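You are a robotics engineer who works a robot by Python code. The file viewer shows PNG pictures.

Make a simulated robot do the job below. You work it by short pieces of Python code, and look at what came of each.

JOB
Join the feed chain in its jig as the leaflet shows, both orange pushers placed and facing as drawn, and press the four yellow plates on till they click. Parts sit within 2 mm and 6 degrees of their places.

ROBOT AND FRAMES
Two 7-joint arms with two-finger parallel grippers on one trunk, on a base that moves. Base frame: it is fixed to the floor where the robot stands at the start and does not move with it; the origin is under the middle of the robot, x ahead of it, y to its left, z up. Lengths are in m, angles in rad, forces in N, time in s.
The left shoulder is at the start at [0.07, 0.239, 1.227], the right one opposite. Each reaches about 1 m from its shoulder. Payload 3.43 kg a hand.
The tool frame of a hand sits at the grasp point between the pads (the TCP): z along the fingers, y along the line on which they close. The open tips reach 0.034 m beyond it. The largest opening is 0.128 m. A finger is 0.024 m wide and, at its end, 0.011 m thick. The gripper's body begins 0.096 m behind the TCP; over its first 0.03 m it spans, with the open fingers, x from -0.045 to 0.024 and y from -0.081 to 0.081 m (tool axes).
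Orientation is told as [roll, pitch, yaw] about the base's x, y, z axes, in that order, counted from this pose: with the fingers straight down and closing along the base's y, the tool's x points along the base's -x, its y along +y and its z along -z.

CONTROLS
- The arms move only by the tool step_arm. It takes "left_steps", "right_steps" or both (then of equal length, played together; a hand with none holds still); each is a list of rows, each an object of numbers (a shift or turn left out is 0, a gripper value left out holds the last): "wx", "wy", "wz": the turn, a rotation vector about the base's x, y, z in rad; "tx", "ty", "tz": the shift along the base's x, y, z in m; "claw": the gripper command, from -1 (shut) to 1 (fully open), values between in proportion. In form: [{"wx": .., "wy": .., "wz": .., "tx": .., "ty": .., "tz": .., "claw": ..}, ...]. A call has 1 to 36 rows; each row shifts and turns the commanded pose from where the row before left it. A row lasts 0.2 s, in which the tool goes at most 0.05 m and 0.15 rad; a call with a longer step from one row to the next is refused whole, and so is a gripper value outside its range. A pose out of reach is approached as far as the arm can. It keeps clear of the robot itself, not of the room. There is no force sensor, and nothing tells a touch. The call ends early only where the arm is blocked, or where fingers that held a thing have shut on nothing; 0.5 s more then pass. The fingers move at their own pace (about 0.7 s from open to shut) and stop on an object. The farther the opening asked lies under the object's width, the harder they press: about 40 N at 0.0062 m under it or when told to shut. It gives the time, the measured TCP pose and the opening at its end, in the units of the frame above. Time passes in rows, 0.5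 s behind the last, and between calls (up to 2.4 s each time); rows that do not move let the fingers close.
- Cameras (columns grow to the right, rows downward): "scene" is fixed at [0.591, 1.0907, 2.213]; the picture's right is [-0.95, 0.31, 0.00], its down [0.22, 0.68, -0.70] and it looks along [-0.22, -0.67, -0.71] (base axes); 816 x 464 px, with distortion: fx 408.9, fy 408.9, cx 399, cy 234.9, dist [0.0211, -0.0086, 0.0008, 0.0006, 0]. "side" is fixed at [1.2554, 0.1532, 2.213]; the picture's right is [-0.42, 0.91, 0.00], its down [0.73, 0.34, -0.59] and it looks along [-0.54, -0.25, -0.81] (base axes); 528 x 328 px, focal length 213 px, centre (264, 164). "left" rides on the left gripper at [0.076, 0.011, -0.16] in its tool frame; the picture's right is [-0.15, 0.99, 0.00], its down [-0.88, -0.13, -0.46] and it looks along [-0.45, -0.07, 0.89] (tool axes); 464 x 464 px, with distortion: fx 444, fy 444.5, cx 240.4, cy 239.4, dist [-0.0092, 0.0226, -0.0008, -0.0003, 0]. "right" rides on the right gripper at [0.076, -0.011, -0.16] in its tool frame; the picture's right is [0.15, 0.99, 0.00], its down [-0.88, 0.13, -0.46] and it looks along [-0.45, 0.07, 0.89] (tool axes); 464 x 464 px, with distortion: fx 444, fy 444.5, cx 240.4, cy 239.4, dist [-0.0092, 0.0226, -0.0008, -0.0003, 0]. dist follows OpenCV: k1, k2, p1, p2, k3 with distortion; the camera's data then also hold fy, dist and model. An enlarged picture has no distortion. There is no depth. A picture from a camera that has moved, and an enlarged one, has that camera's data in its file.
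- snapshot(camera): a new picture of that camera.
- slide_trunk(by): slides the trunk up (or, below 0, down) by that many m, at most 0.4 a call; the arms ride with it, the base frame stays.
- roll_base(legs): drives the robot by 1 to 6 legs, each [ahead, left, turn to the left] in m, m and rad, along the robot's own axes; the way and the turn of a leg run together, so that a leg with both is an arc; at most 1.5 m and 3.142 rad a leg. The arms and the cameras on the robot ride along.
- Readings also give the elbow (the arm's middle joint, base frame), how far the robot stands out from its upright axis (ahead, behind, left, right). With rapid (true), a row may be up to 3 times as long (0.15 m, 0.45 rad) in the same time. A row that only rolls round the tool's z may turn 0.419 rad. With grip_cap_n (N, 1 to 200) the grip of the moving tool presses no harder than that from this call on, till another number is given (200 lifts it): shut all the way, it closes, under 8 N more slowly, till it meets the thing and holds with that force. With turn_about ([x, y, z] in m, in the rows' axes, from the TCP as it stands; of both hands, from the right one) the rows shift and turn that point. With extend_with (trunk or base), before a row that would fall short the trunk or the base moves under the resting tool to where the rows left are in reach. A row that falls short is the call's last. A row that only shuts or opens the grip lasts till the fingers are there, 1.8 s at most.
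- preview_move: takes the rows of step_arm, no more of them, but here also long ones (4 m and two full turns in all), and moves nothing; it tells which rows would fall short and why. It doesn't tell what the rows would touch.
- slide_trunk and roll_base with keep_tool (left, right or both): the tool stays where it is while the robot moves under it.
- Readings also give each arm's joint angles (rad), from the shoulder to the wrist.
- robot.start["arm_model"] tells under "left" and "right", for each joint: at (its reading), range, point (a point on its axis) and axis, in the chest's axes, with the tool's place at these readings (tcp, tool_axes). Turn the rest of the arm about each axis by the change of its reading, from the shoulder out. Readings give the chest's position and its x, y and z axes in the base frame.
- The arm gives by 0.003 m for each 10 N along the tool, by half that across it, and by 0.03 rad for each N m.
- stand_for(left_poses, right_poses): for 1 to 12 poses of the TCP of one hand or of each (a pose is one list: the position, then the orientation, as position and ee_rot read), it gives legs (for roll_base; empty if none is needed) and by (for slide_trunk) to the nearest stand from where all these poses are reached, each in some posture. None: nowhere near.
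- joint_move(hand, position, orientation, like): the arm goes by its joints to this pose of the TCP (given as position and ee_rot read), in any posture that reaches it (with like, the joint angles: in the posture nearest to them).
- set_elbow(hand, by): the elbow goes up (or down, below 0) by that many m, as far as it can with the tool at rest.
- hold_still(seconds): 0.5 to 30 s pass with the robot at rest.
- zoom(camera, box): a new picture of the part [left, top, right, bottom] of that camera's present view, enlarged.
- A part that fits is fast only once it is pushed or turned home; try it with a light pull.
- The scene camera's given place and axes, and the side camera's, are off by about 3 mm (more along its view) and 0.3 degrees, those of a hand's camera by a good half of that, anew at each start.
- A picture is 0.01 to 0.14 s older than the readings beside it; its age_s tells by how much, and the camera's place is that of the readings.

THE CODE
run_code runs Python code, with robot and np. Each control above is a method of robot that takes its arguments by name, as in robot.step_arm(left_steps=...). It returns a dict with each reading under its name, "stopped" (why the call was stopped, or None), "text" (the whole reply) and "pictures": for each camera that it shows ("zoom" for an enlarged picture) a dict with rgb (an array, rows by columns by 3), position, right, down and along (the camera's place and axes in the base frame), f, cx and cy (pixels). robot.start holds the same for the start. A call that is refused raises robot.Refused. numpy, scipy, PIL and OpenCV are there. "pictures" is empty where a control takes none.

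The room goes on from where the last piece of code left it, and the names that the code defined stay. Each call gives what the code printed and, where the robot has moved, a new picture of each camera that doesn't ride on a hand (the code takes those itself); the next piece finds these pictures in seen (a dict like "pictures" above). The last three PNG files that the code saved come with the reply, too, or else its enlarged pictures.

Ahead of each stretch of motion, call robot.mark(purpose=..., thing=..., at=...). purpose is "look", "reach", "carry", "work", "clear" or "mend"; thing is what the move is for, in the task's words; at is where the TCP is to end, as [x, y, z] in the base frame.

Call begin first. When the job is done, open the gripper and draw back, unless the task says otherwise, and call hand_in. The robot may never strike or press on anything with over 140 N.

Request:
begin()

```text
The code runs in /workdir/runs/start0.
t: 0.0
left_position: [0.6575, 0.2121, 1.112]
left_ee_rot: [0.0, 0.004, 0.001]
left_opening: 0.1278
left_joint angles: [1.639, 0.607, -1.337, 1.548, -1.522, 1.843, -2.187]
left_elbow: [0.4381, 0.4574, 1.2573]
right_position: [0.4995, -0.3251, 1.1426]
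right_ee_rot: [-0.001, 0.002, 0.0]
right_opening: 0.1279
right_joint angles: [-0.49, 2.375, 0.522, 2.053, 2.161, -1.171, 0.766]
right_elbow: [0.247, -0.5236, 1.4938]
trunk travel left (down, up): [-0.707, 0.233]
robot x, y, heading: [-0.0001, -0.001, 0.001]
stands out: [0.712, 0.299, 0.538, 0.613]
chest position: [0.0051, 0.0004, 1.2269]
chest axes: [[1.0, 0.0, -0.004], [0.0, 1.0, 0.0004], [0.004, -0.0004, 1.0]]
at 0 s; pictures: scene, side
```

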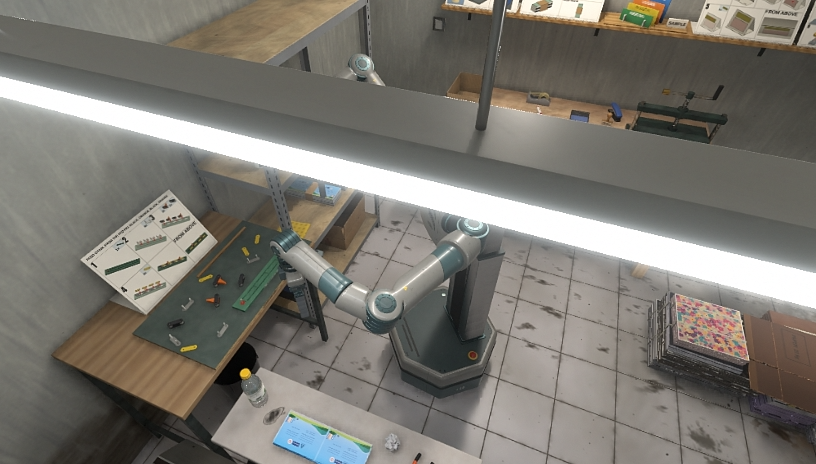

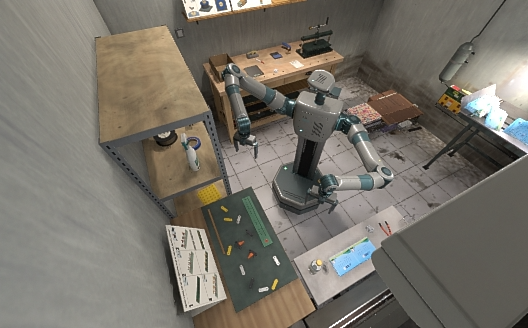

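```python
from PIL import Image
import cv2
def sv(p,name):
    Image.fromarray(p['rgb']).save(name)
z=robot.zoom(camera='scene',box=[75,180,225,320])['pictures']['zoom']; print(z['rgb'].shape,{k:v for k,v in z.items() if k!='rgb'}); sv(z,'a.png')
z2=robot.zoom(camera='scene',box=[140,215,300,375])['pictures']['zoom']; sv(z2,'b.png')
z3=robot.zoom(camera='side',box=[160,185,305,320])['pictures']['zoom']; sv(z3,'c.png')
print(robot.start.keys())
print(robot.start['arm_model'])
```

```text
(459, 816, 3) {'position': array([0.591 , 1.0907, 2.213 ]), 'right': array([-0.9505,  0.3106,  0.    ]), 'down': array([ 0.221 ,  0.6763, -0.7026]), 'along': array([-0.2183, -0.6679, -0.7115]), 'f': 1345.5, 'cx': 1221.9, 'cy': 180.2, 'age_s': 0.013}
dict_keys(['stopped', 'text', 't', 'left_position', 'left_ee_rot', 'left_opening', 'left_joint angles', 'left_elbow', 'right_position', 'right_ee_rot', 'right_opening', 'right_joint angles', 'right_elbow', 'trunk travel left (down, up)', 'robot x, y, heading', 'stands out', 'chest position', 'chest axes', 'pictures', 'arm_model'])
{'left': {'at': [1.63817, 0.60737, -1.33657, 1.54881, -1.52193, 1.84254, -2.18742], 'range': [[-1.15192, 2.96706], [-0.40143, 2.56563], [-2.56563, 2.56563], [0.03491, 2.51327], [-2.86234, 2.86234], [-2.00713, 2.00713], [-3.00197, 3.00197]], 'point': [[0.0651, 0.1638, 0.0006], [0.0651, 0.2399, 0.0005], [0.1704, 0.3133, 0.008], [0.4335, 0.4584, 0.0344], [0.5196, 0.3929, 0.0655], [0.6467, 0.2131, 0.1279], [0.6471, 0.213, 0.0729]], 'axis': [[0.0, -1.0, 0.0004], [-0.0713, 0.0004, 0.9975], [-0.819, -0.5708, -0.0584], [0.2015, -0.1909, -0.9607], [-0.5551, 0.7858, -0.2726], [0.8159, 0.5782, 0.0054], [-0.0069, 0.0004, 1.0]], 'slides': [False, False, False, False, False, False, False], 'tcp': [0.6483, 0.213, -0.1081], 'tool_axes':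 [[-1.0, 0.0001, -0.0069], [0.0001, 1.0, -0.0004], [0.0069, -0.0004, -1.0]]}, 'right': {'at': [-0.49131, 2.37522, 0.52116, 2.05268, 2.16037, -1.17094, 0.76672], 'range': [[-1.15192, 2.96706], [-0.40143, 2.56563], [-2.56563, 2.56563], [0.03491, 2.51327], [-2.86234, 2.86234], [-2.00713, 2.00713], [-3.00197, 3.00197]], 'point': [[0.0651, -0.1628, 0.0007], [0.0651, -0.239, 0.0007], [0.1085, -0.3281, 0.0826], [0.2399, -0.5243, 0.2702], [0.3354, -0.4701, 0.2457], [0.4879, -0.3238, 0.1576], [0.4882, -0.3238, 0.1026]], 'axis': [[0.0, -1.0, 0.0004], [-0.8836, 0.0002, 0.4682], [0.3373, -0.6933, 0.6368], [-0.1583, 0.6251, 0.7643], [0.666, 0.6391, -0.3847], [0.6939, -0.72, 0.0051], [0.007, -0.0003, -1.0]], 'slides': [False, False, False, False, False, False, False], 'tcp': [0.4895, -0.3238, -0.0784], 'tool_axes': [[-1.0, -0.0002, -0.007], [-0.0002, 1.0, -0.0003], [0.007, -0.0003, -1.0]]}}
at 0 s; pictures: a.png, b.png, c.png
```

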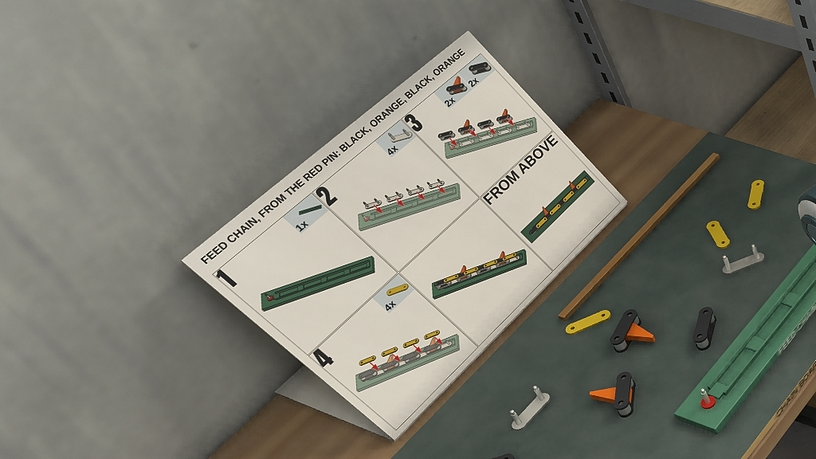

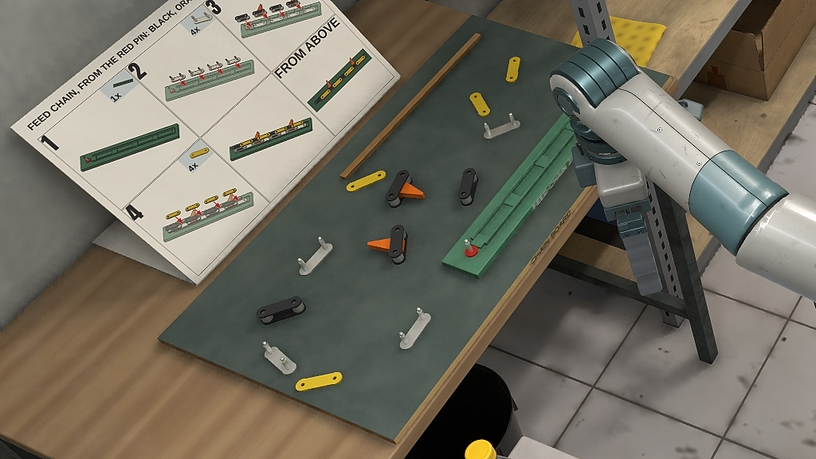

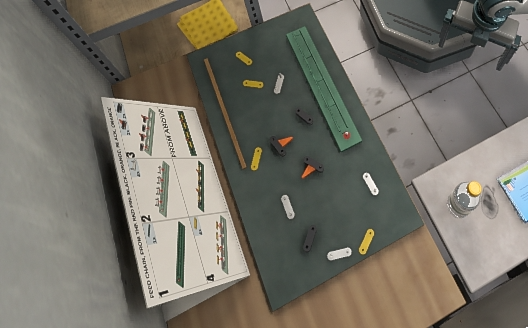

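```python
def zm(cam,box,name=None,scale=1):
    p=robot.zoom(camera=cam,box=box)['pictures']['zoom']
    if name:
        im=Image.fromarray(p['rgb'])
        if scale!=1: im=im.resize((int(im.width*scale),int(im.height*scale)),Image.LANCZOS)
        im.save(name)
    return p
p1=zm('scene',[145,190,215,235],'a.png',1.6)
p2=zm('scene',[150,228,220,273],'b.png',1.6)
p3=zm('scene',[115,230,175,305],'c.png',1.6)
print(p1['rgb'].shape,p1['f'])
```

```text
(459, 816, 3) 4190.7
at 0 s; pictures: a.png, b.png, c.png
```

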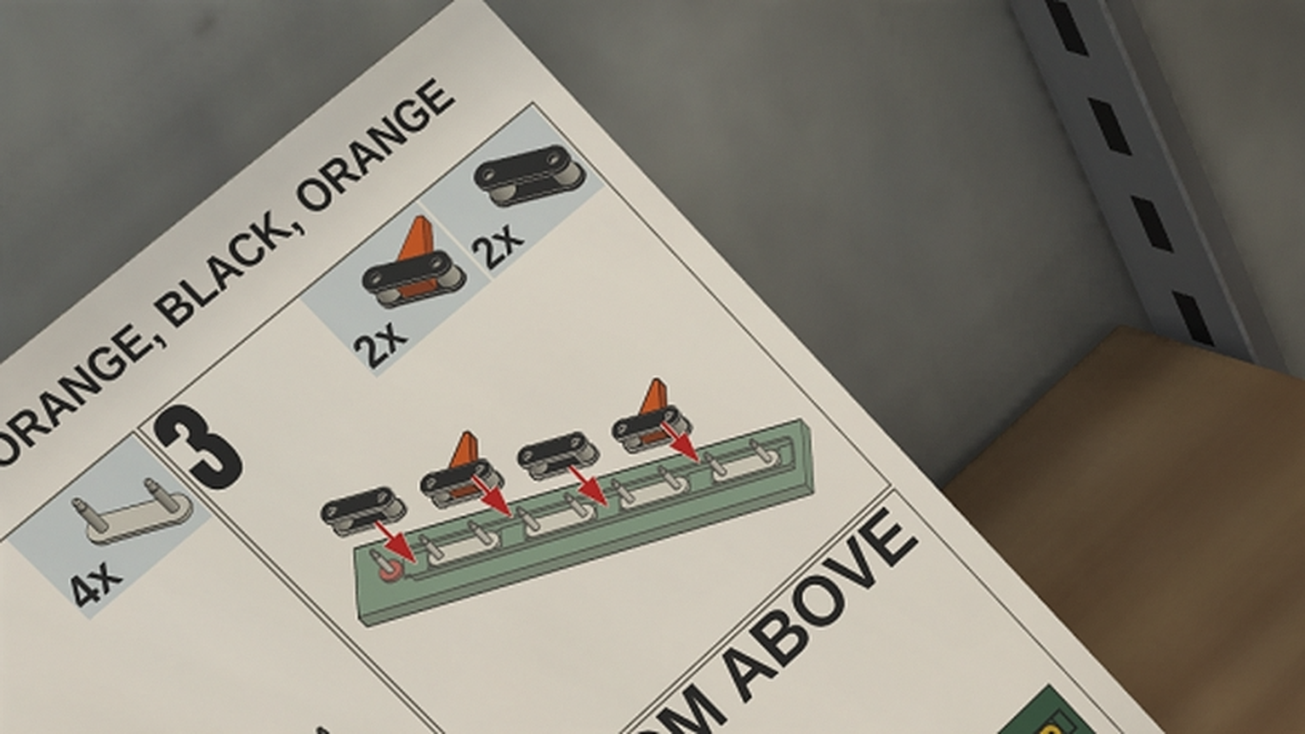

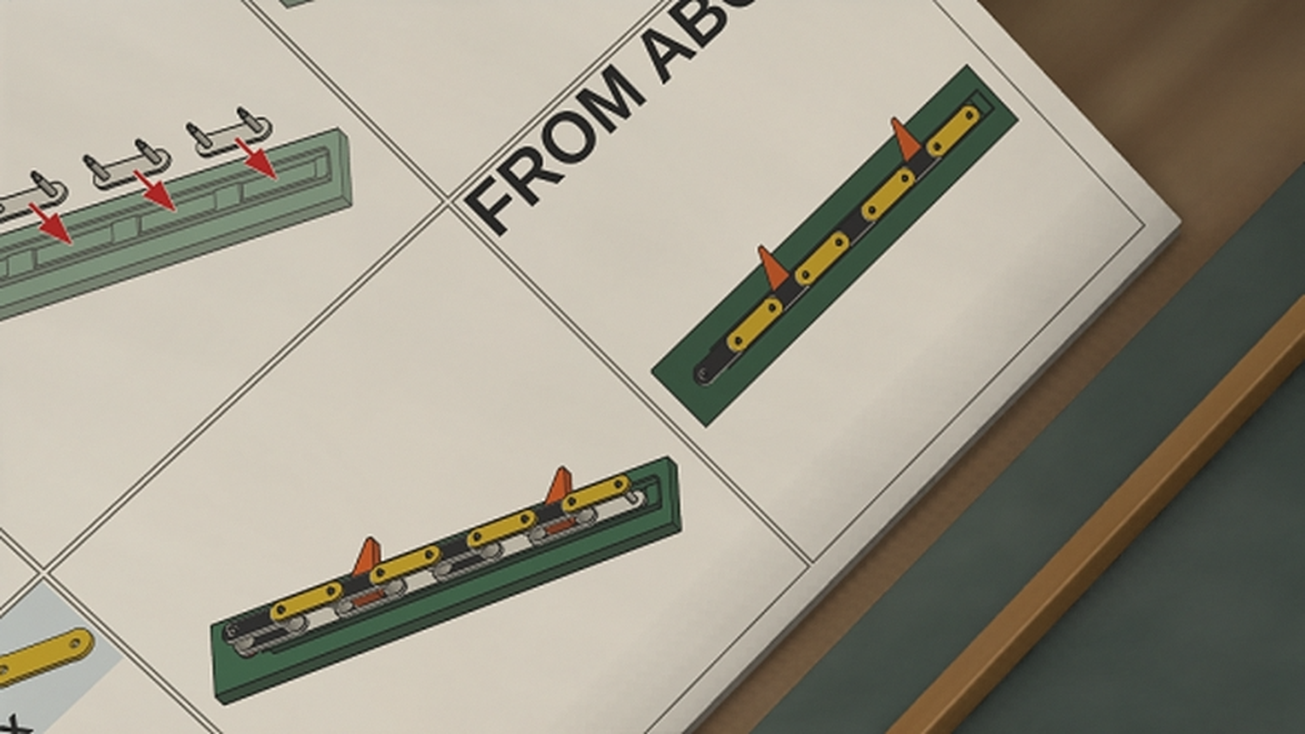

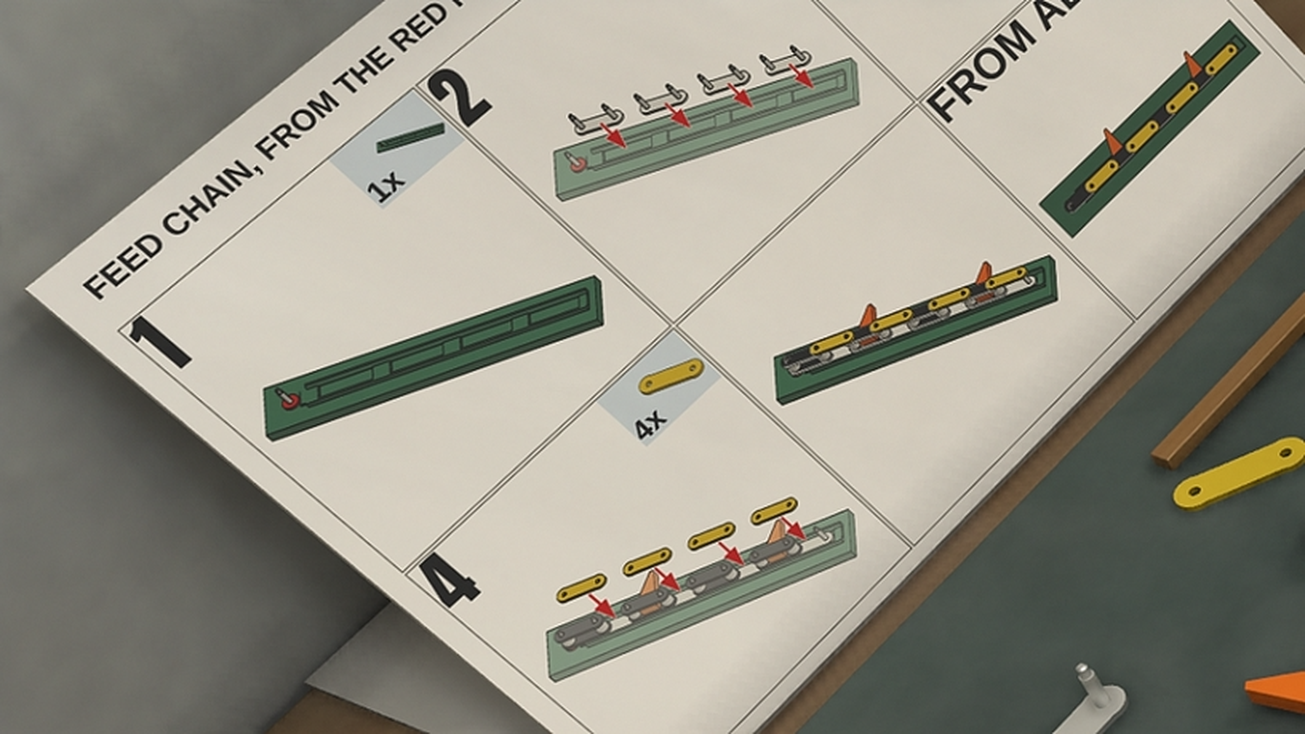

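```python
S1=zm('scene',[190,250,290,320],'a.png',1.6)
S2=zm('scene',[150,290,250,360],'b.png',1.6)
S3=zm('scene',[200,222,300,285],'c.png',1.6)
for p in (S1,S2,S3): print(p['rgb'].shape,p['f'],p['cx'],p['cy'])
```

```text
(459, 816, 3) 2686.3 1449.2 -98.5
(459, 816, 3) 2686.3 1708.6 -359.1
(459, 816, 3) 2981.7 1491.2 94.3
at 0 s; pictures: a.png, b.png, c.png
```

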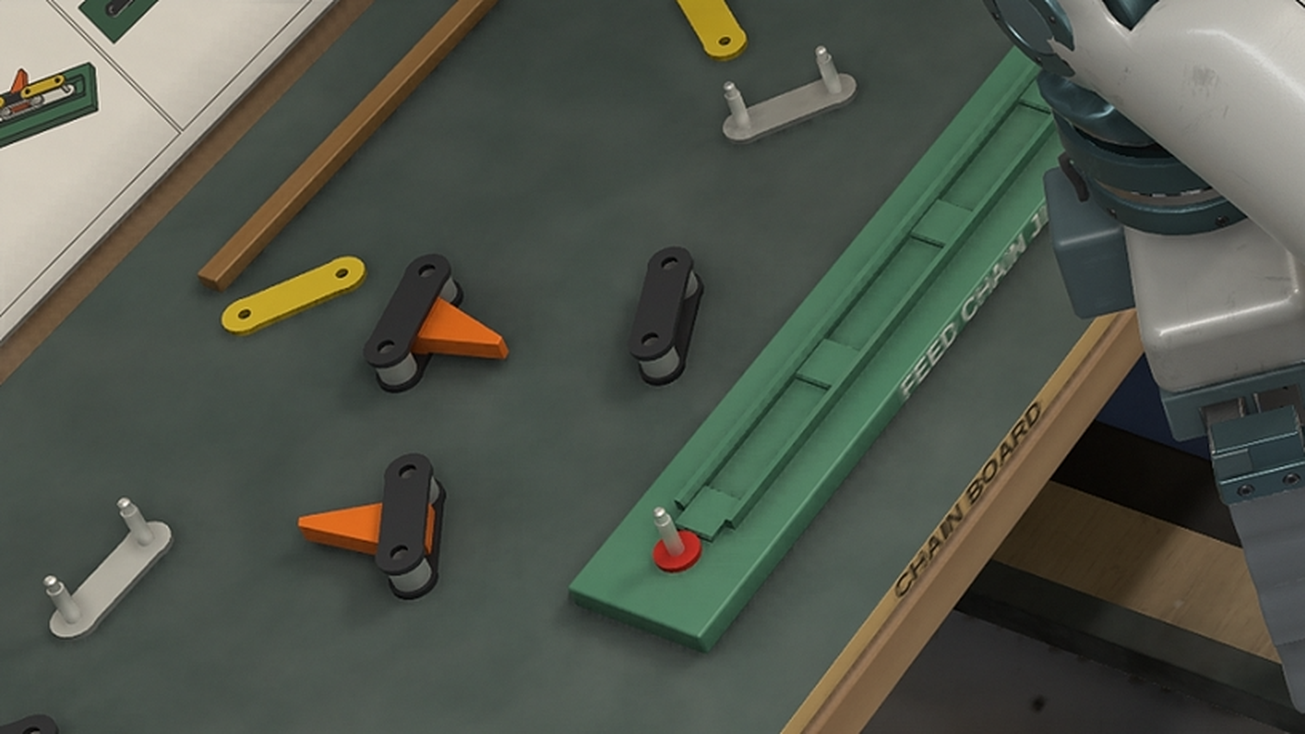

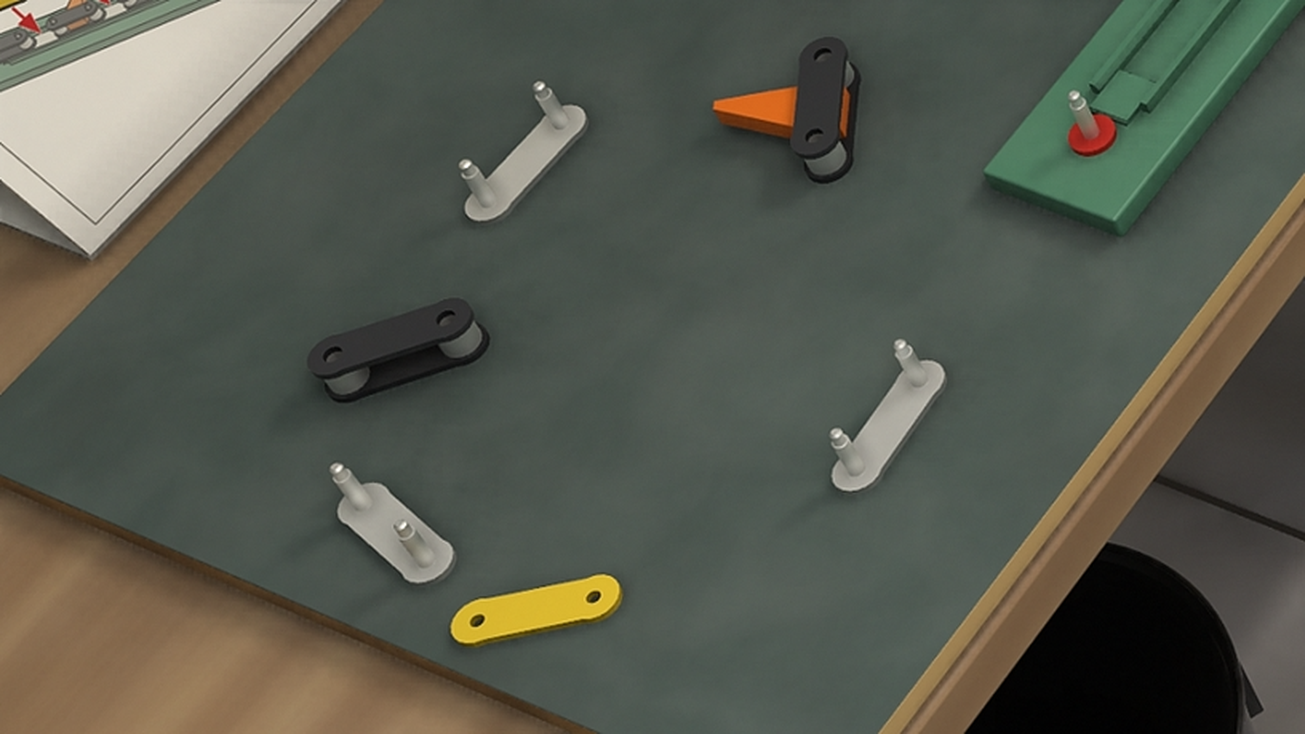

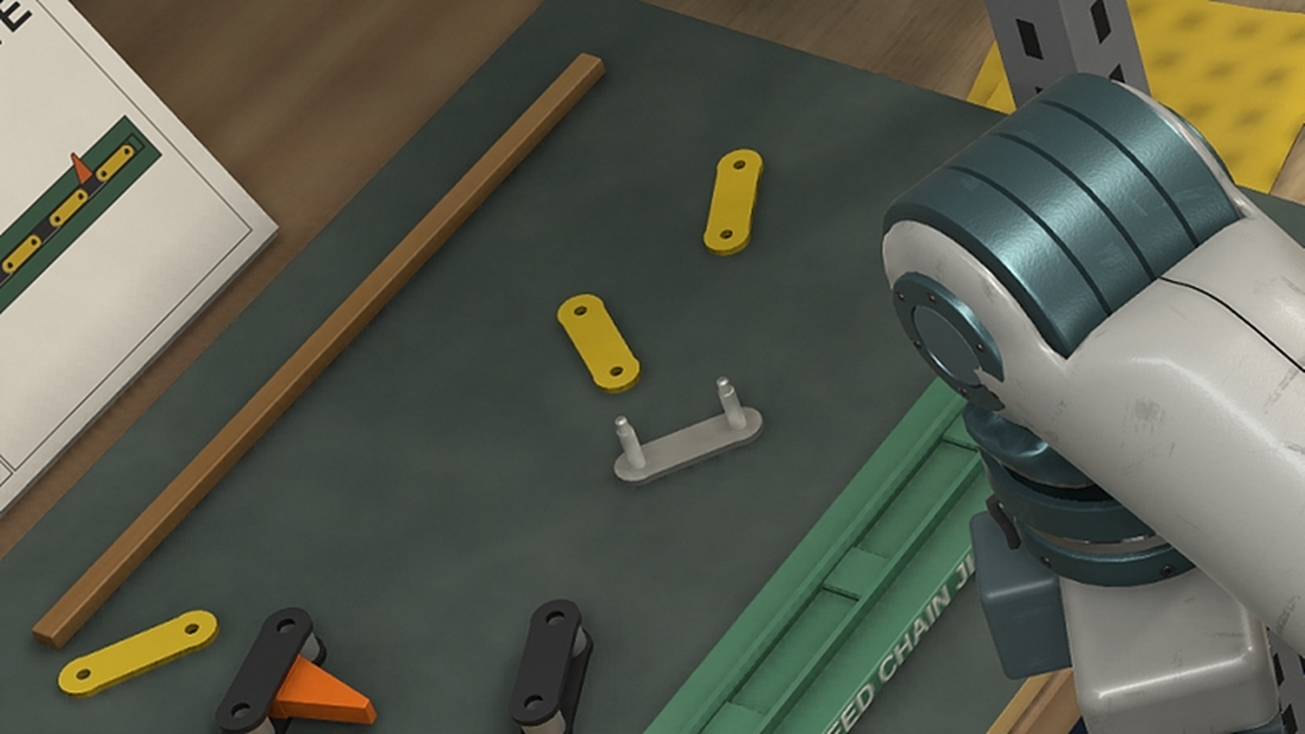

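```python
D1=zm('side',[210,192,290,250],'a.png',2.4)
D2=zm('side',[215,235,295,295],'b.png',2.4)
D3=zm('side',[160,222,230,275],'c.png',2.4)
for p in (D1,D2,D3): print(p['rgb'].shape,p['f'],p['cx'],p['cy'])
```

```text
(328, 528, 3) 1202.6 343.2 -158.3
(328, 528, 3) 1162.5 313.2 -388.1
(328, 528, 3) 1316.0 691.0 -358.9
at 0 s; pictures: a.png, b.png, c.png
```

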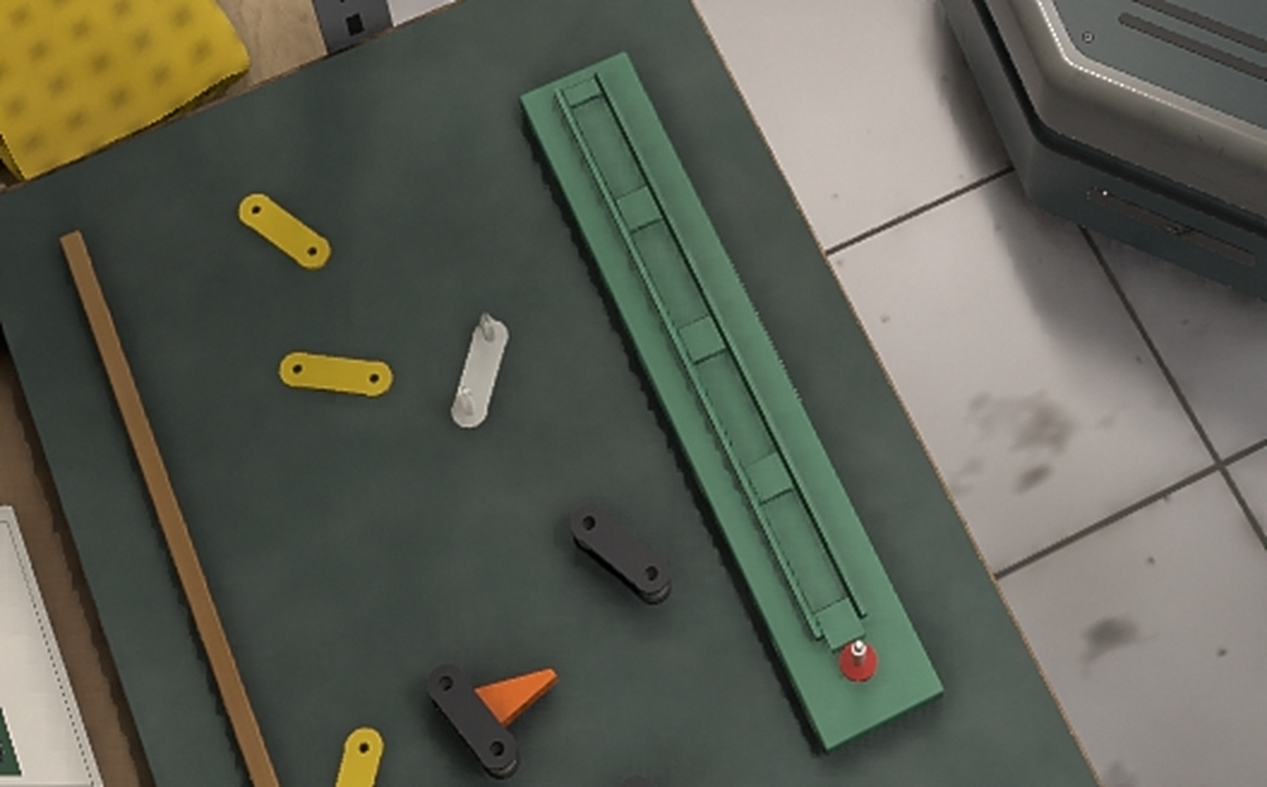

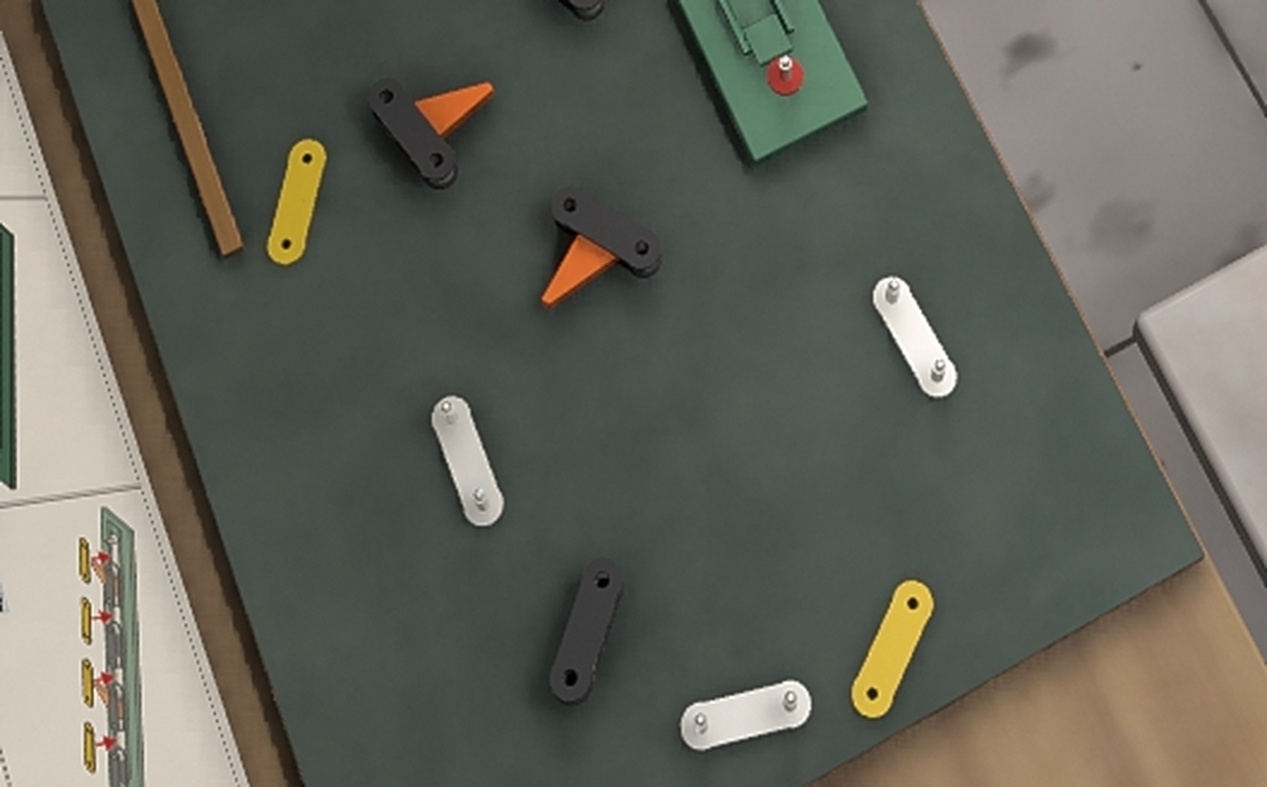

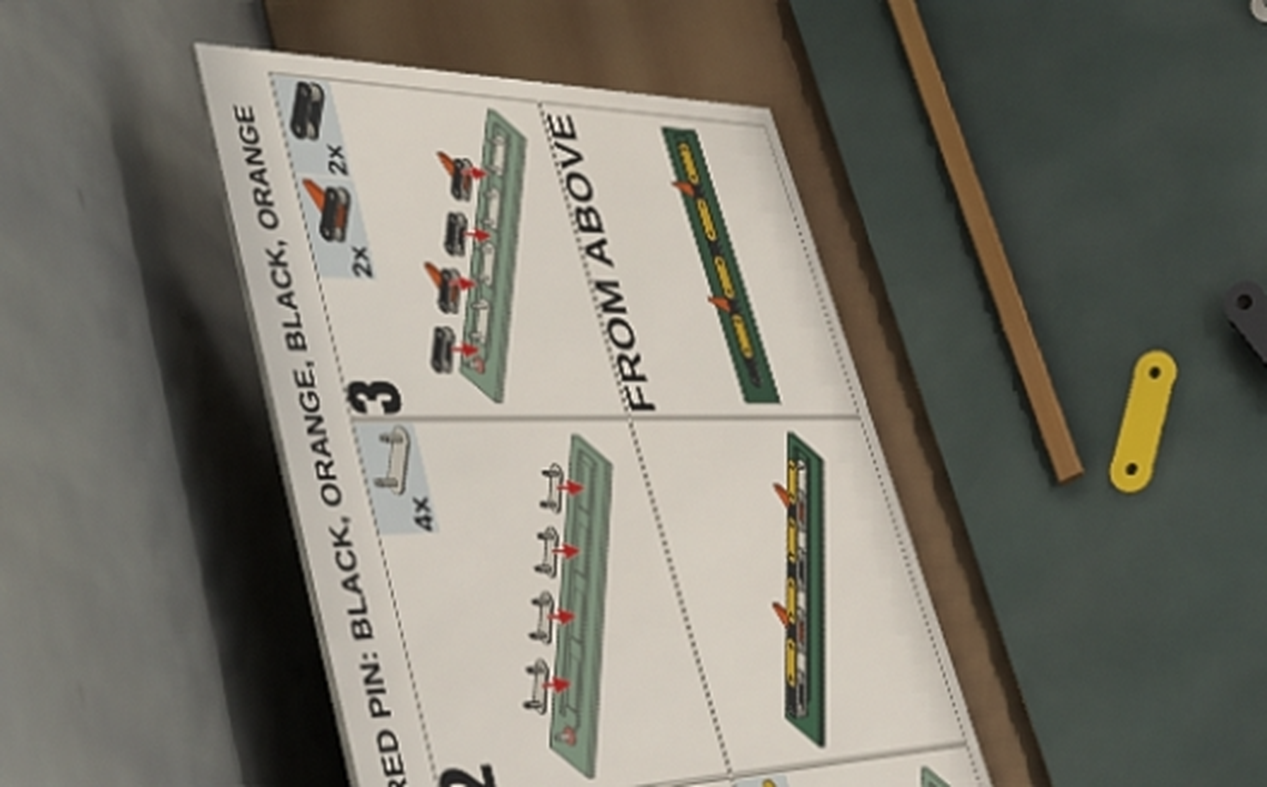

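```python
np.set_printoptions(precision=4,suppress=True,linewidth=160)
def axes(p):
    R=np.array([p['right'],p['down'],p['along']],float).T
    U,_,Vt=np.linalg.svd(R); return U@Vt
def Kof(p):
    return np.array([[p['f'],0,p['cx']],[0,p.get('fy',p['f']),p['cy']],[0,0,1.]])
def ray(p,uv,s=1):
    u=(uv[0]+.5)/s-.5; v=(uv[1]+.5)/s-.5
    if p.get('dist') is not None:
        x,y=cv2.undistortPoints(np.array([[[u,v]]],float),Kof(p),np.array(p['dist'],float))[0,0]
    else:
        x=(u-p['cx'])/p['f']; y=(v-p['cy'])/p.get('fy',p['f'])
    d=axes(p)@np.array([x,y,1]); return np.array(p['position'],float),d/np.linalg.norm(d)
def tri(*rays):
    A=np.zeros((3,3));b=np.zeros(3)
    for o,d in rays:
        M=np.eye(3)-np.outer(d,d);A+=M;b+=M@o
    X=np.linalg.solve(A,b)
    return X,[float(np.linalg.norm(np.cross(X-o,d))) for o,d in rays]
def onz(p,uv,z,s=1):
    o,d=ray(p,uv,s); return o+d*(z-o[2])/d[2]
def proj(p,X):
    X=np.atleast_2d(X); c=(X-np.array(p['position']))@axes(p)
    if p.get('dist') is not None:
        return cv2.projectPoints(c.reshape(-1,1,3),np.zeros(3),np.zeros(3),Kof(p),np.array(p['dist'],float))[0].reshape(-1,2)
    return np.c_[c[:,0]/c[:,2]*p['f']+p['cx'],c[:,1]/c[:,2]*p.get('fy',p['f'])+p['cy']]
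M={
'Y1a':(S3,(739,164),D1,(256,210)),'Y1b':(S3,(726,234),D1,(312,251)),
'Y2a':(S3,(580,310),D1,(297,369)),'Y2b':(S3,(616,371),D1,(374,378)),
'Y3a':(S1,(342,273),D2,(307,158)),'Y3b':(S1,(244,314),D2,(286,244)),
'Y4a':(S2,(594,596),D2,(912,603)),'Y4b':(S2,(477,620),D2,(872,694)),
'P1a':(S3,(723,381),D1,(485,318)),'P1b':(S3,(621,420),D1,(464,395)),
'P2a':(S2,(539,86),D2,(446,407)),'P2b':(S2,(466,164),D2,(479,494)),
'P3a':(S2,(900,344),D2,(893,285)),'P3b':(S2,(836,433),D2,(939,366)),
'P4a':(S2,(337,468),D2,(700,719)),'P4b':(S2,(401,526),D2,(791,697)),
'B1a':(S1,(669,264),D1,(588,523)),'B1b':(S1,(650,340),D1,(652,573)),
'B2a':(S2,(446,319),D2,(602,580)),'B2b':(S2,(333,355),D2,(570,678)),
'O1a':(S1,(427,271),D2,(386,96)),'O1b':(S1,(386,347),D2,(436,160)),
'O2a':(S1,(407,471),D2,(570,205)),'O2b':(S1,(399,553),D2,(642,247)),
'red':(S1,(660,512),D1,(859,647)),
'jig1':(S1,(570,590),D1,(826,750)),'jig2':(S1,(705,641),D1,(943,690)),
}
T={}
for k,(a,ua,b,ub) in M.items():
    X,e=tri(ray(a,ua,1.6),ray(b,ub,2.4)); T[k]=X; print(k,X,np.round(e[0]*2000,1))
for k in ['Y1','Y2','Y3','Y4','P1','P2','P3','P4','B1','B2','O1','O2']:
    d=T[k+'b']-T[k+'a']; print(k,(T[k+'a']+T[k+'b'])/2,np.linalg.norm(d).round(4),np.degrees(np.arctan2(d[1],d[0])).round(1))
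```

```text
Y1a [ 0.8048 -0.3708  0.8592] 12.2
Y1b [ 0.8125 -0.3334  0.8592] 11.5
Y2a [ 0.8692 -0.3082  0.8603] 11.8
Y2b [ 0.8578 -0.2715  0.8604] 11.2
Y3a [ 1.0113 -0.1884  0.8625] 11.0
Y3b [ 1.0484 -0.1779  0.8631] 11.2
Y4a [1.0648 0.1401 0.8649] 8.2
Y4b [1.1029 0.1378 0.8656] 8.4
P1a [ 0.8156 -0.2304  0.8835] 11.3
P1b [ 0.8535 -0.2212  0.8841] 12.6
P2a [ 1.0818 -0.0742  0.8877] 10.4
P2b [ 1.1062 -0.0449  0.8882] 10.2
P3a [0.9552 0.0841 0.8867] 8.5
P3b [0.9776 0.1154 0.8872] 8.9
P4a [1.1429 0.0772 0.8893] 8.8
P4b [1.1204 0.1081 0.889 ] 8.3
B1a [ 0.8827 -0.1398  0.8763] 9.8
B1b [ 0.8916 -0.1019  0.8774] 9.5
B2a [1.1132 0.017  0.8799] 9.2
B2b [1.1511 0.021  0.8804] 9.6
O1a [ 0.9744 -0.1649  0.8773] 10.5
O1b [ 0.9902 -0.1298  0.8778] 10.5
O2a [ 0.9827 -0.0642  0.8789] 9.9
O2b [ 0.9857 -0.0261  0.8789] 8.9
red [0.8879 0.0011 0.8977] 9.9
jig1 [0.9279 0.0033 0.869 ] 9.1
jig2 [0.8815 0.0406 0.8669] 8.7
Y1 [ 0.8087 -0.3521  0.8592] 0.0382 78.3
Y2 [ 0.8635 -0.2898  0.8603] 0.0385 107.2
Y3 [ 1.0298 -0.1831  0.8628] 0.0385 15.7
Y4 [1.0838 0.139  0.8653] 0.0382 -3.5
P1 [ 0.8345 -0.2258  0.8838] 0.0389 13.6
P2 [ 1.094  -0.0596  0.8879] 0.0381 50.1
P3 [0.9664 0.0998 0.8869] 0.0385 54.5
P4 [1.1317 0.0927 0.8892] 0.0382 126.1
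B1 [ 0.8871 -0.1209  0.8769] 0.039 76.9
B2 [1.1321 0.019  0.8802] 0.0381 5.9
O1 [ 0.9823 -0.1474  0.8776] 0.0385 65.8
O2 [ 0.9842 -0.0451  0.8789] 0.0383 85.4
at 0 s; pictures: none, as the robot has not moved
```

```python
R1=zm('side',[150,100,420,328],'a.png',2.4)
R2=zm('scene',[130,190,530,464],'b.png',1.6)
hl=robot.snapshot(camera='left')['pictures']['left']; hr=robot.snapshot(camera='right')['pictures']['right']
Image.fromarray(np.hstack([hl['rgb'],hr['rgb']])).resize((1392,696),Image.LANCZOS).save('c.png')
print({k:v for k,v in hl.items() if k!='rgb'})
print({k:v for k,v in hr.items() if k!='rgb'})
for uv in [(521,96),(625,53),(826,750),(943,690)]: print(onz(D1,uv,0.868,2.4))
```

```text
{'position': array([0.5806, 0.2222, 1.2722]), 'right': array([ 0.1473,  0.9891, -0.0006]), 'down': array([ 0.8813, -0.131 ,  0.4541]), 'along': array([ 0.4491, -0.0674, -0.8909]), 'f': 444.0, 'cx': 240.4, 'cy': 239.4, 'fy': 444.5, 'dist': array([-0.0092,  0.0226, -0.0008, -0.0003,  0.    ]), 'model': 'radial', 'age_s': 0.016}
{'position': array([ 0.4227, -0.3355,  1.3033]), 'right': array([-0.1481,  0.989 ,  0.0007]), 'down': array([0.8811, 0.1317, 0.4541]), 'along': array([ 0.449 ,  0.0679, -0.8909]), 'f': 444.0, 'cx': 240.4, 'cy': 239.4, 'fy': 444.5, 'dist': array([-0.0092,  0.0226, -0.0008, -0.0003,  0.    ]), 'model': 'radial', 'age_s': 0.016}
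[ 0.7018 -0.2721  0.868 ]
[ 0.6574 -0.2346  0.868 ]
[0.9316 0.0058 0.868 ]
[0.8856 0.0432 0.868 ]
at 0 s; pictures: a.png, b.png, c.png
```

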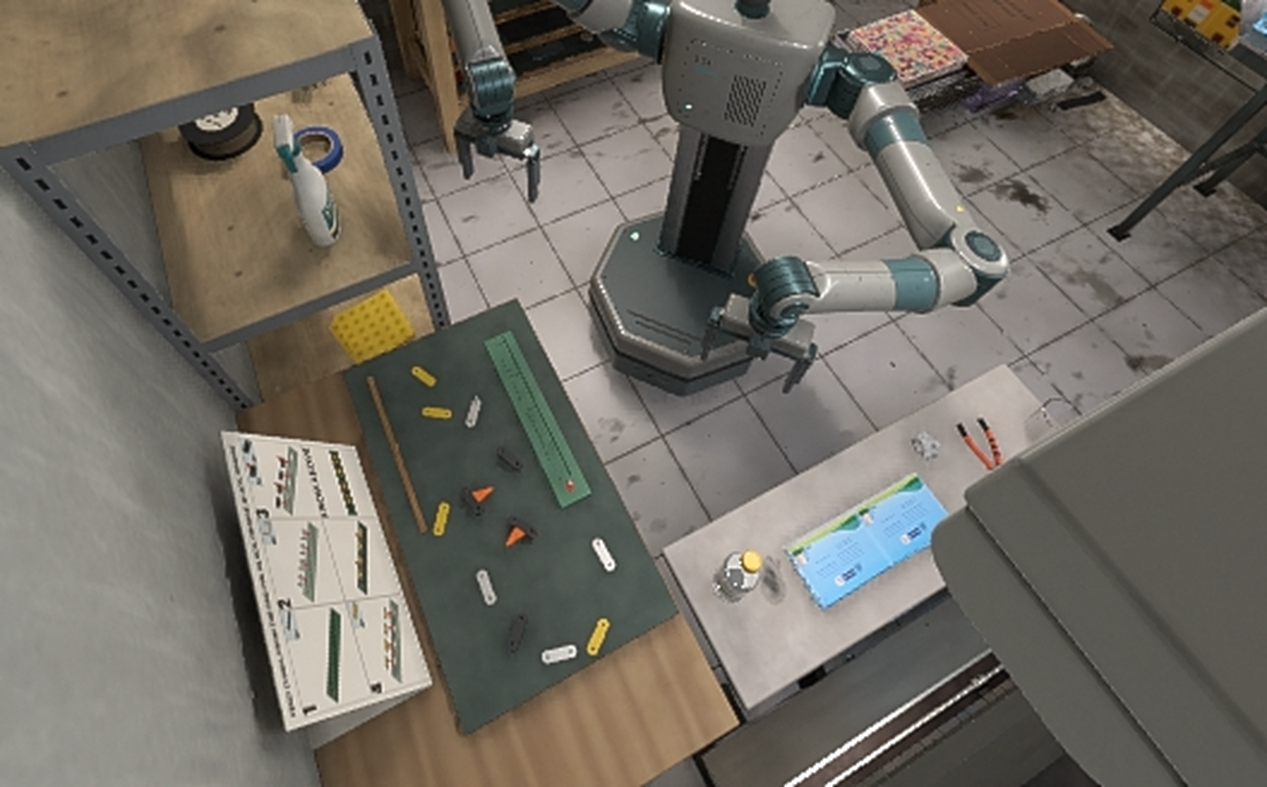

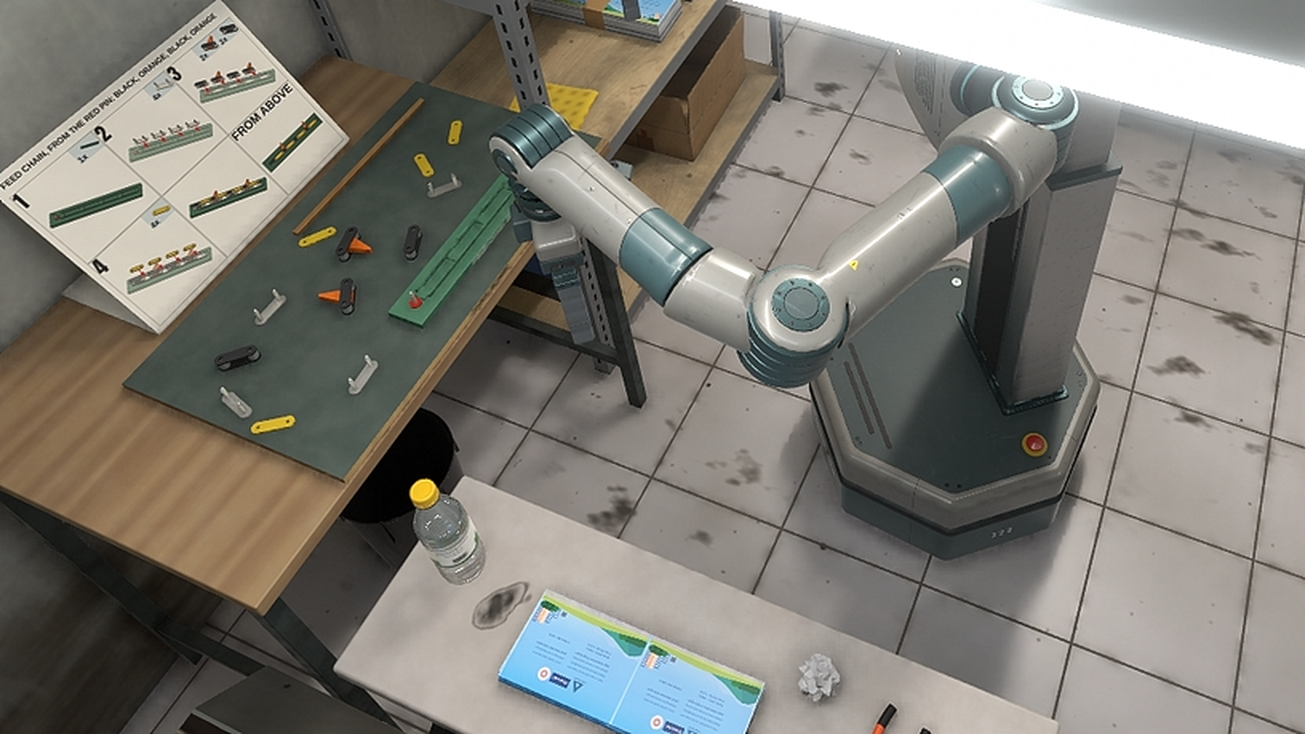

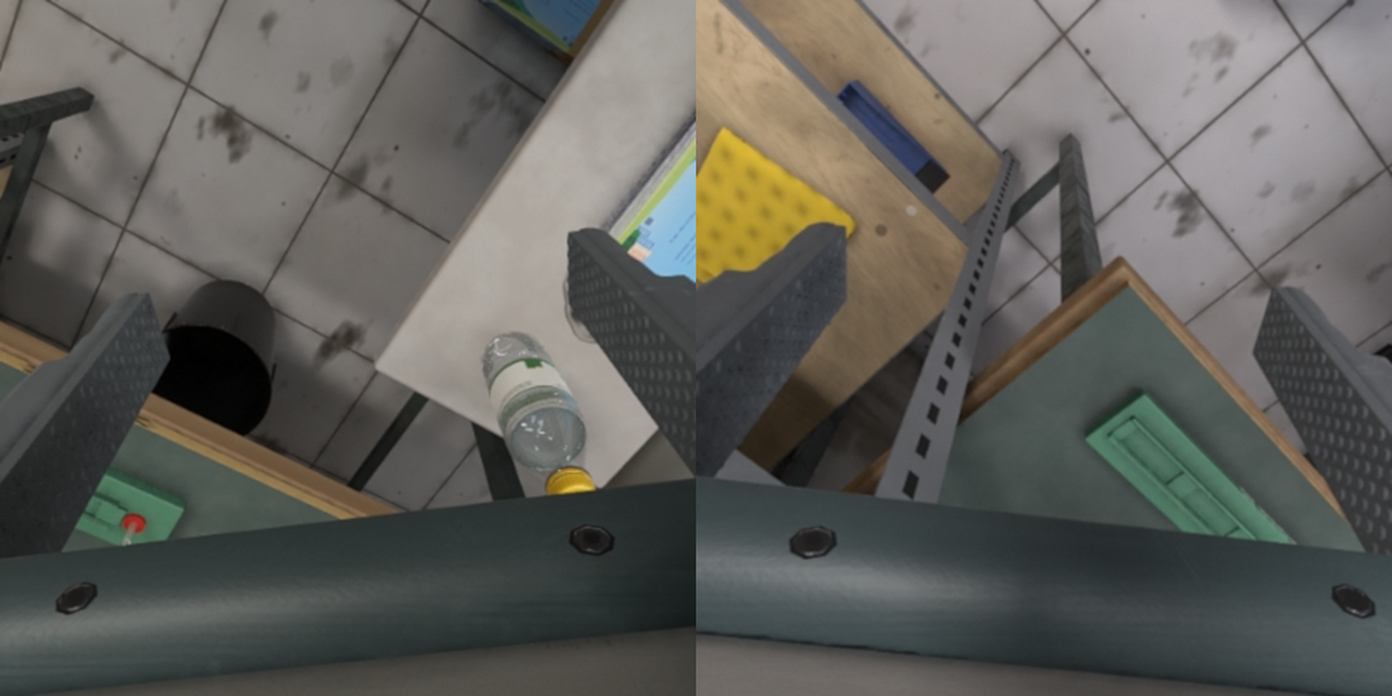

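```python
N={'grey1':((663,555),(466,476)),'grey2':((748,711),(335,667)),'grey3':((1006,365),(1058,722)),'cap':((750,561),(424,491)),
'matNL':((679,614),(343,479)),'matFL':((466,734),(123,385)),'matFR':((345,373),(416,81)),'tabNL':((739,723),(260,611)),
'leafTR':((221,432),(219,0)),'leafBR':((357,445),(349,137)),'leafBL':((431,683),(160,332))}
for k,(a,b) in N.items():
    X,e=tri(ray(R1,a,2.4),ray(R2,b,1.6)); T[k]=X; print(k,X,round(e[0]*2000,1))
print('matNR',onz(R1,(515,298),0.858,2.4))
print('post foot',onz(R2,(603,370),0,1.6), onz(hr,(1010-696,152),0,1.5))
print('leg foot',onz(R2,(638,405),0,1.6), onz(hr,(1070-696,135),0,1.5))
print('post foot2',onz(R2,(778,98),0,1.6))
print('bin',onz(hl,(228,282),0,1.5))
for uv in [(935,560),(1050,532),(843,510)]: print('base',onz(R2,uv,0.02,1.6))
def ortho(p,z,x0,x1,y0,y1,res,frame=None):
    # image: up=+x, left=+y (in frame)
    xs=np.arange(x1,x0,-res); ys=np.arange(y1,y0,-res)
    Y,X=np.meshgrid(ys,xs); P=np.c_[X.ravel(),Y.ravel(),np.full(X.size,z)]
    if frame is not None: P=P@frame[0].T+frame[1]
    uv=proj(p,P).astype(np.float32).reshape(X.shape+(2,))
    return cv2.remap(p['rgb'],uv[...,0],uv[...,1],cv2.INTER_CUBIC)
im=ortho(R1,0.858,-0.2,1.5,-0.9,0.9,0.002)
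for x in np.arange(-0.2,1.51,0.2):
    r=int((1.5-x)/0.002); cv2.line(im,(0,r),(900,r),(255,255,0),1); cv2.putText(im,'%.1f'%x,(0,r),0,0.5,(255,0,0),1)
for y in np.arange(-0.8,0.9,0.2):
    c=int((0.9-y)/0.002); cv2.line(im,(c,0),(c,900),(255,255,0),1); cv2.putText(im,'%.1f'%y,(c,15),0,0.5,(255,0,0),1)
Image.fromarray(im).save('a.png')
```

```text
grey1 [0.8782 0.1942 0.6885] 16.4
grey2 [1.0582 0.4142 0.697 ] 8.9
grey3 [0.1917 0.7621 0.6941] 1.7
cap [0.8852 0.3241 0.9074] 5.3
matNL [0.9971 0.2461 0.8581] 8.3
matFL [1.2852 0.007  0.8622] 7.4
matFR [ 0.8658 -0.5009  0.8599] 16.0
tabNL [1.0989 0.3819 0.8411] 5.2
leafTR [ 1.0997 -0.498   1.1086] 11.8
leafBR [ 0.98   -0.395   0.8607] 11.1
leafBL [ 1.2493 -0.0765  0.8551] 10.4
matNR [ 0.5782 -0.2662  0.858 ]
post foot [ 0.6759 -0.3874  0.    ] [ 0.6568 -0.3893  0.    ]
leg foot [ 0.6164 -0.2728  0.    ] [ 0.6095 -0.2816  0.    ]
post foot2 [ 0.0449 -1.1284  0.    ]
bin [ 1.0087 -0.1143  0.    ]
base [0.116  0.2696 0.02  ]
base [-0.1287  0.2888  0.02  ]
base [0.2586 0.113  0.02  ]
at 0 s; pictures: a.png
```

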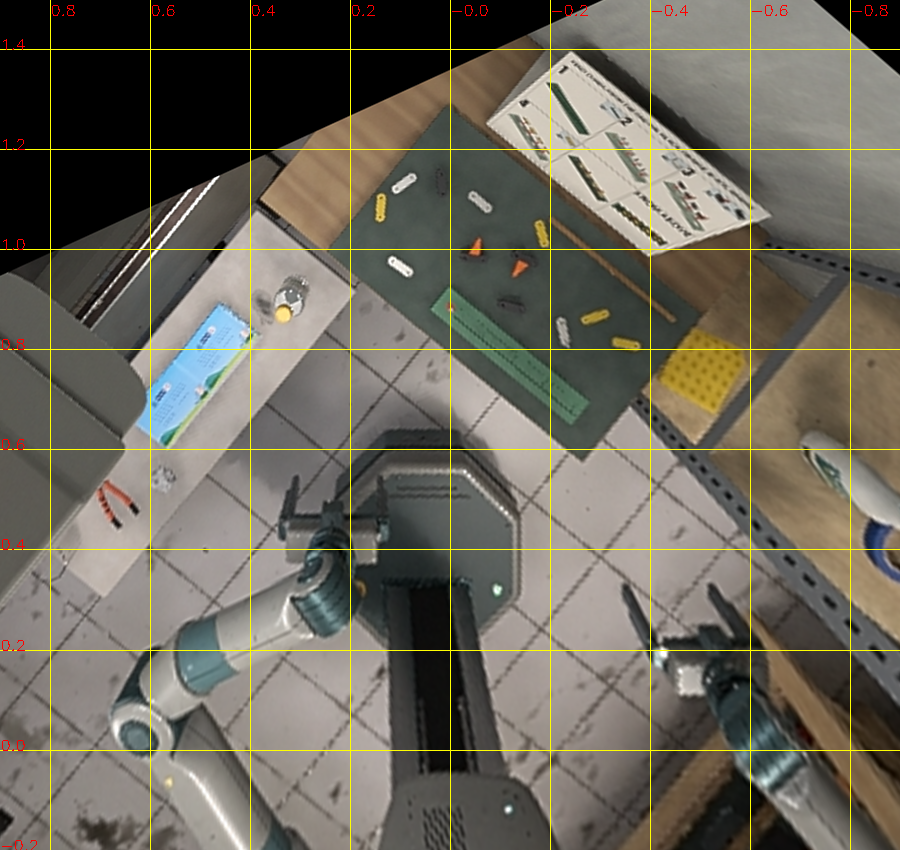

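```python
def Rz(a): return np.array([[np.cos(a),-np.sin(a),0],[np.sin(a),np.cos(a),0],[0,0,1.]])
TH=np.radians(-39.5); BF=(Rz(TH),np.zeros(3))
L=zm('scene',[178,228,216,260])
# leaflet plane from corners
BL,BR,TR=T['leafBL'],T['leafBR'],T['leafTR']
ex=(BR-BL)/np.linalg.norm(BR-BL); ey=TR-BR; ey-=ex*(ey@ex); ey/=np.linalg.norm(ey)
def rect(p,o,ex,ey,a0,a1,b0,b1,res):
    A,B=np.meshgrid(np.arange(a0,a1,res),np.arange(b1,b0,-res))
    P=o+A.reshape(-1,1)*ex+B.reshape(-1,1)*ey
    uv=proj(p,P).astype(np.float32).reshape(A.shape+(2,))
    return cv2.remap(p['rgb'],uv[...,0],uv[...,1],cv2.INTER_CUBIC)
Image.fromarray(rect(L,BL,ex,ey,0.265,0.42,0.03,0.12,0.00012)).save('a.png')
Oa=zm('side',[230,236,262,264]); Ob=zm('scene',[200,270,235,312])
ia=ortho(Oa,0.876,0.78,0.90,0.47,0.63,0.0002,BF); ib=ortho(Ob,0.876,0.78,0.90,0.47,0.63,0.0002,BF)
ia=ortho(Oa,0.876,0.76,0.88,0.47,0.63,0.0002,BF); ib=ortho(Ob,0.876,0.76,0.88,0.47,0.63,0.0002,BF)
Image.fromarray(np.hstack([ia,ib])).save('b.png')
J=zm('scene',[228,284,260,312],'c.png',1.6)
```

```text
at 0 s; pictures: a.png, b.png, c.png
```

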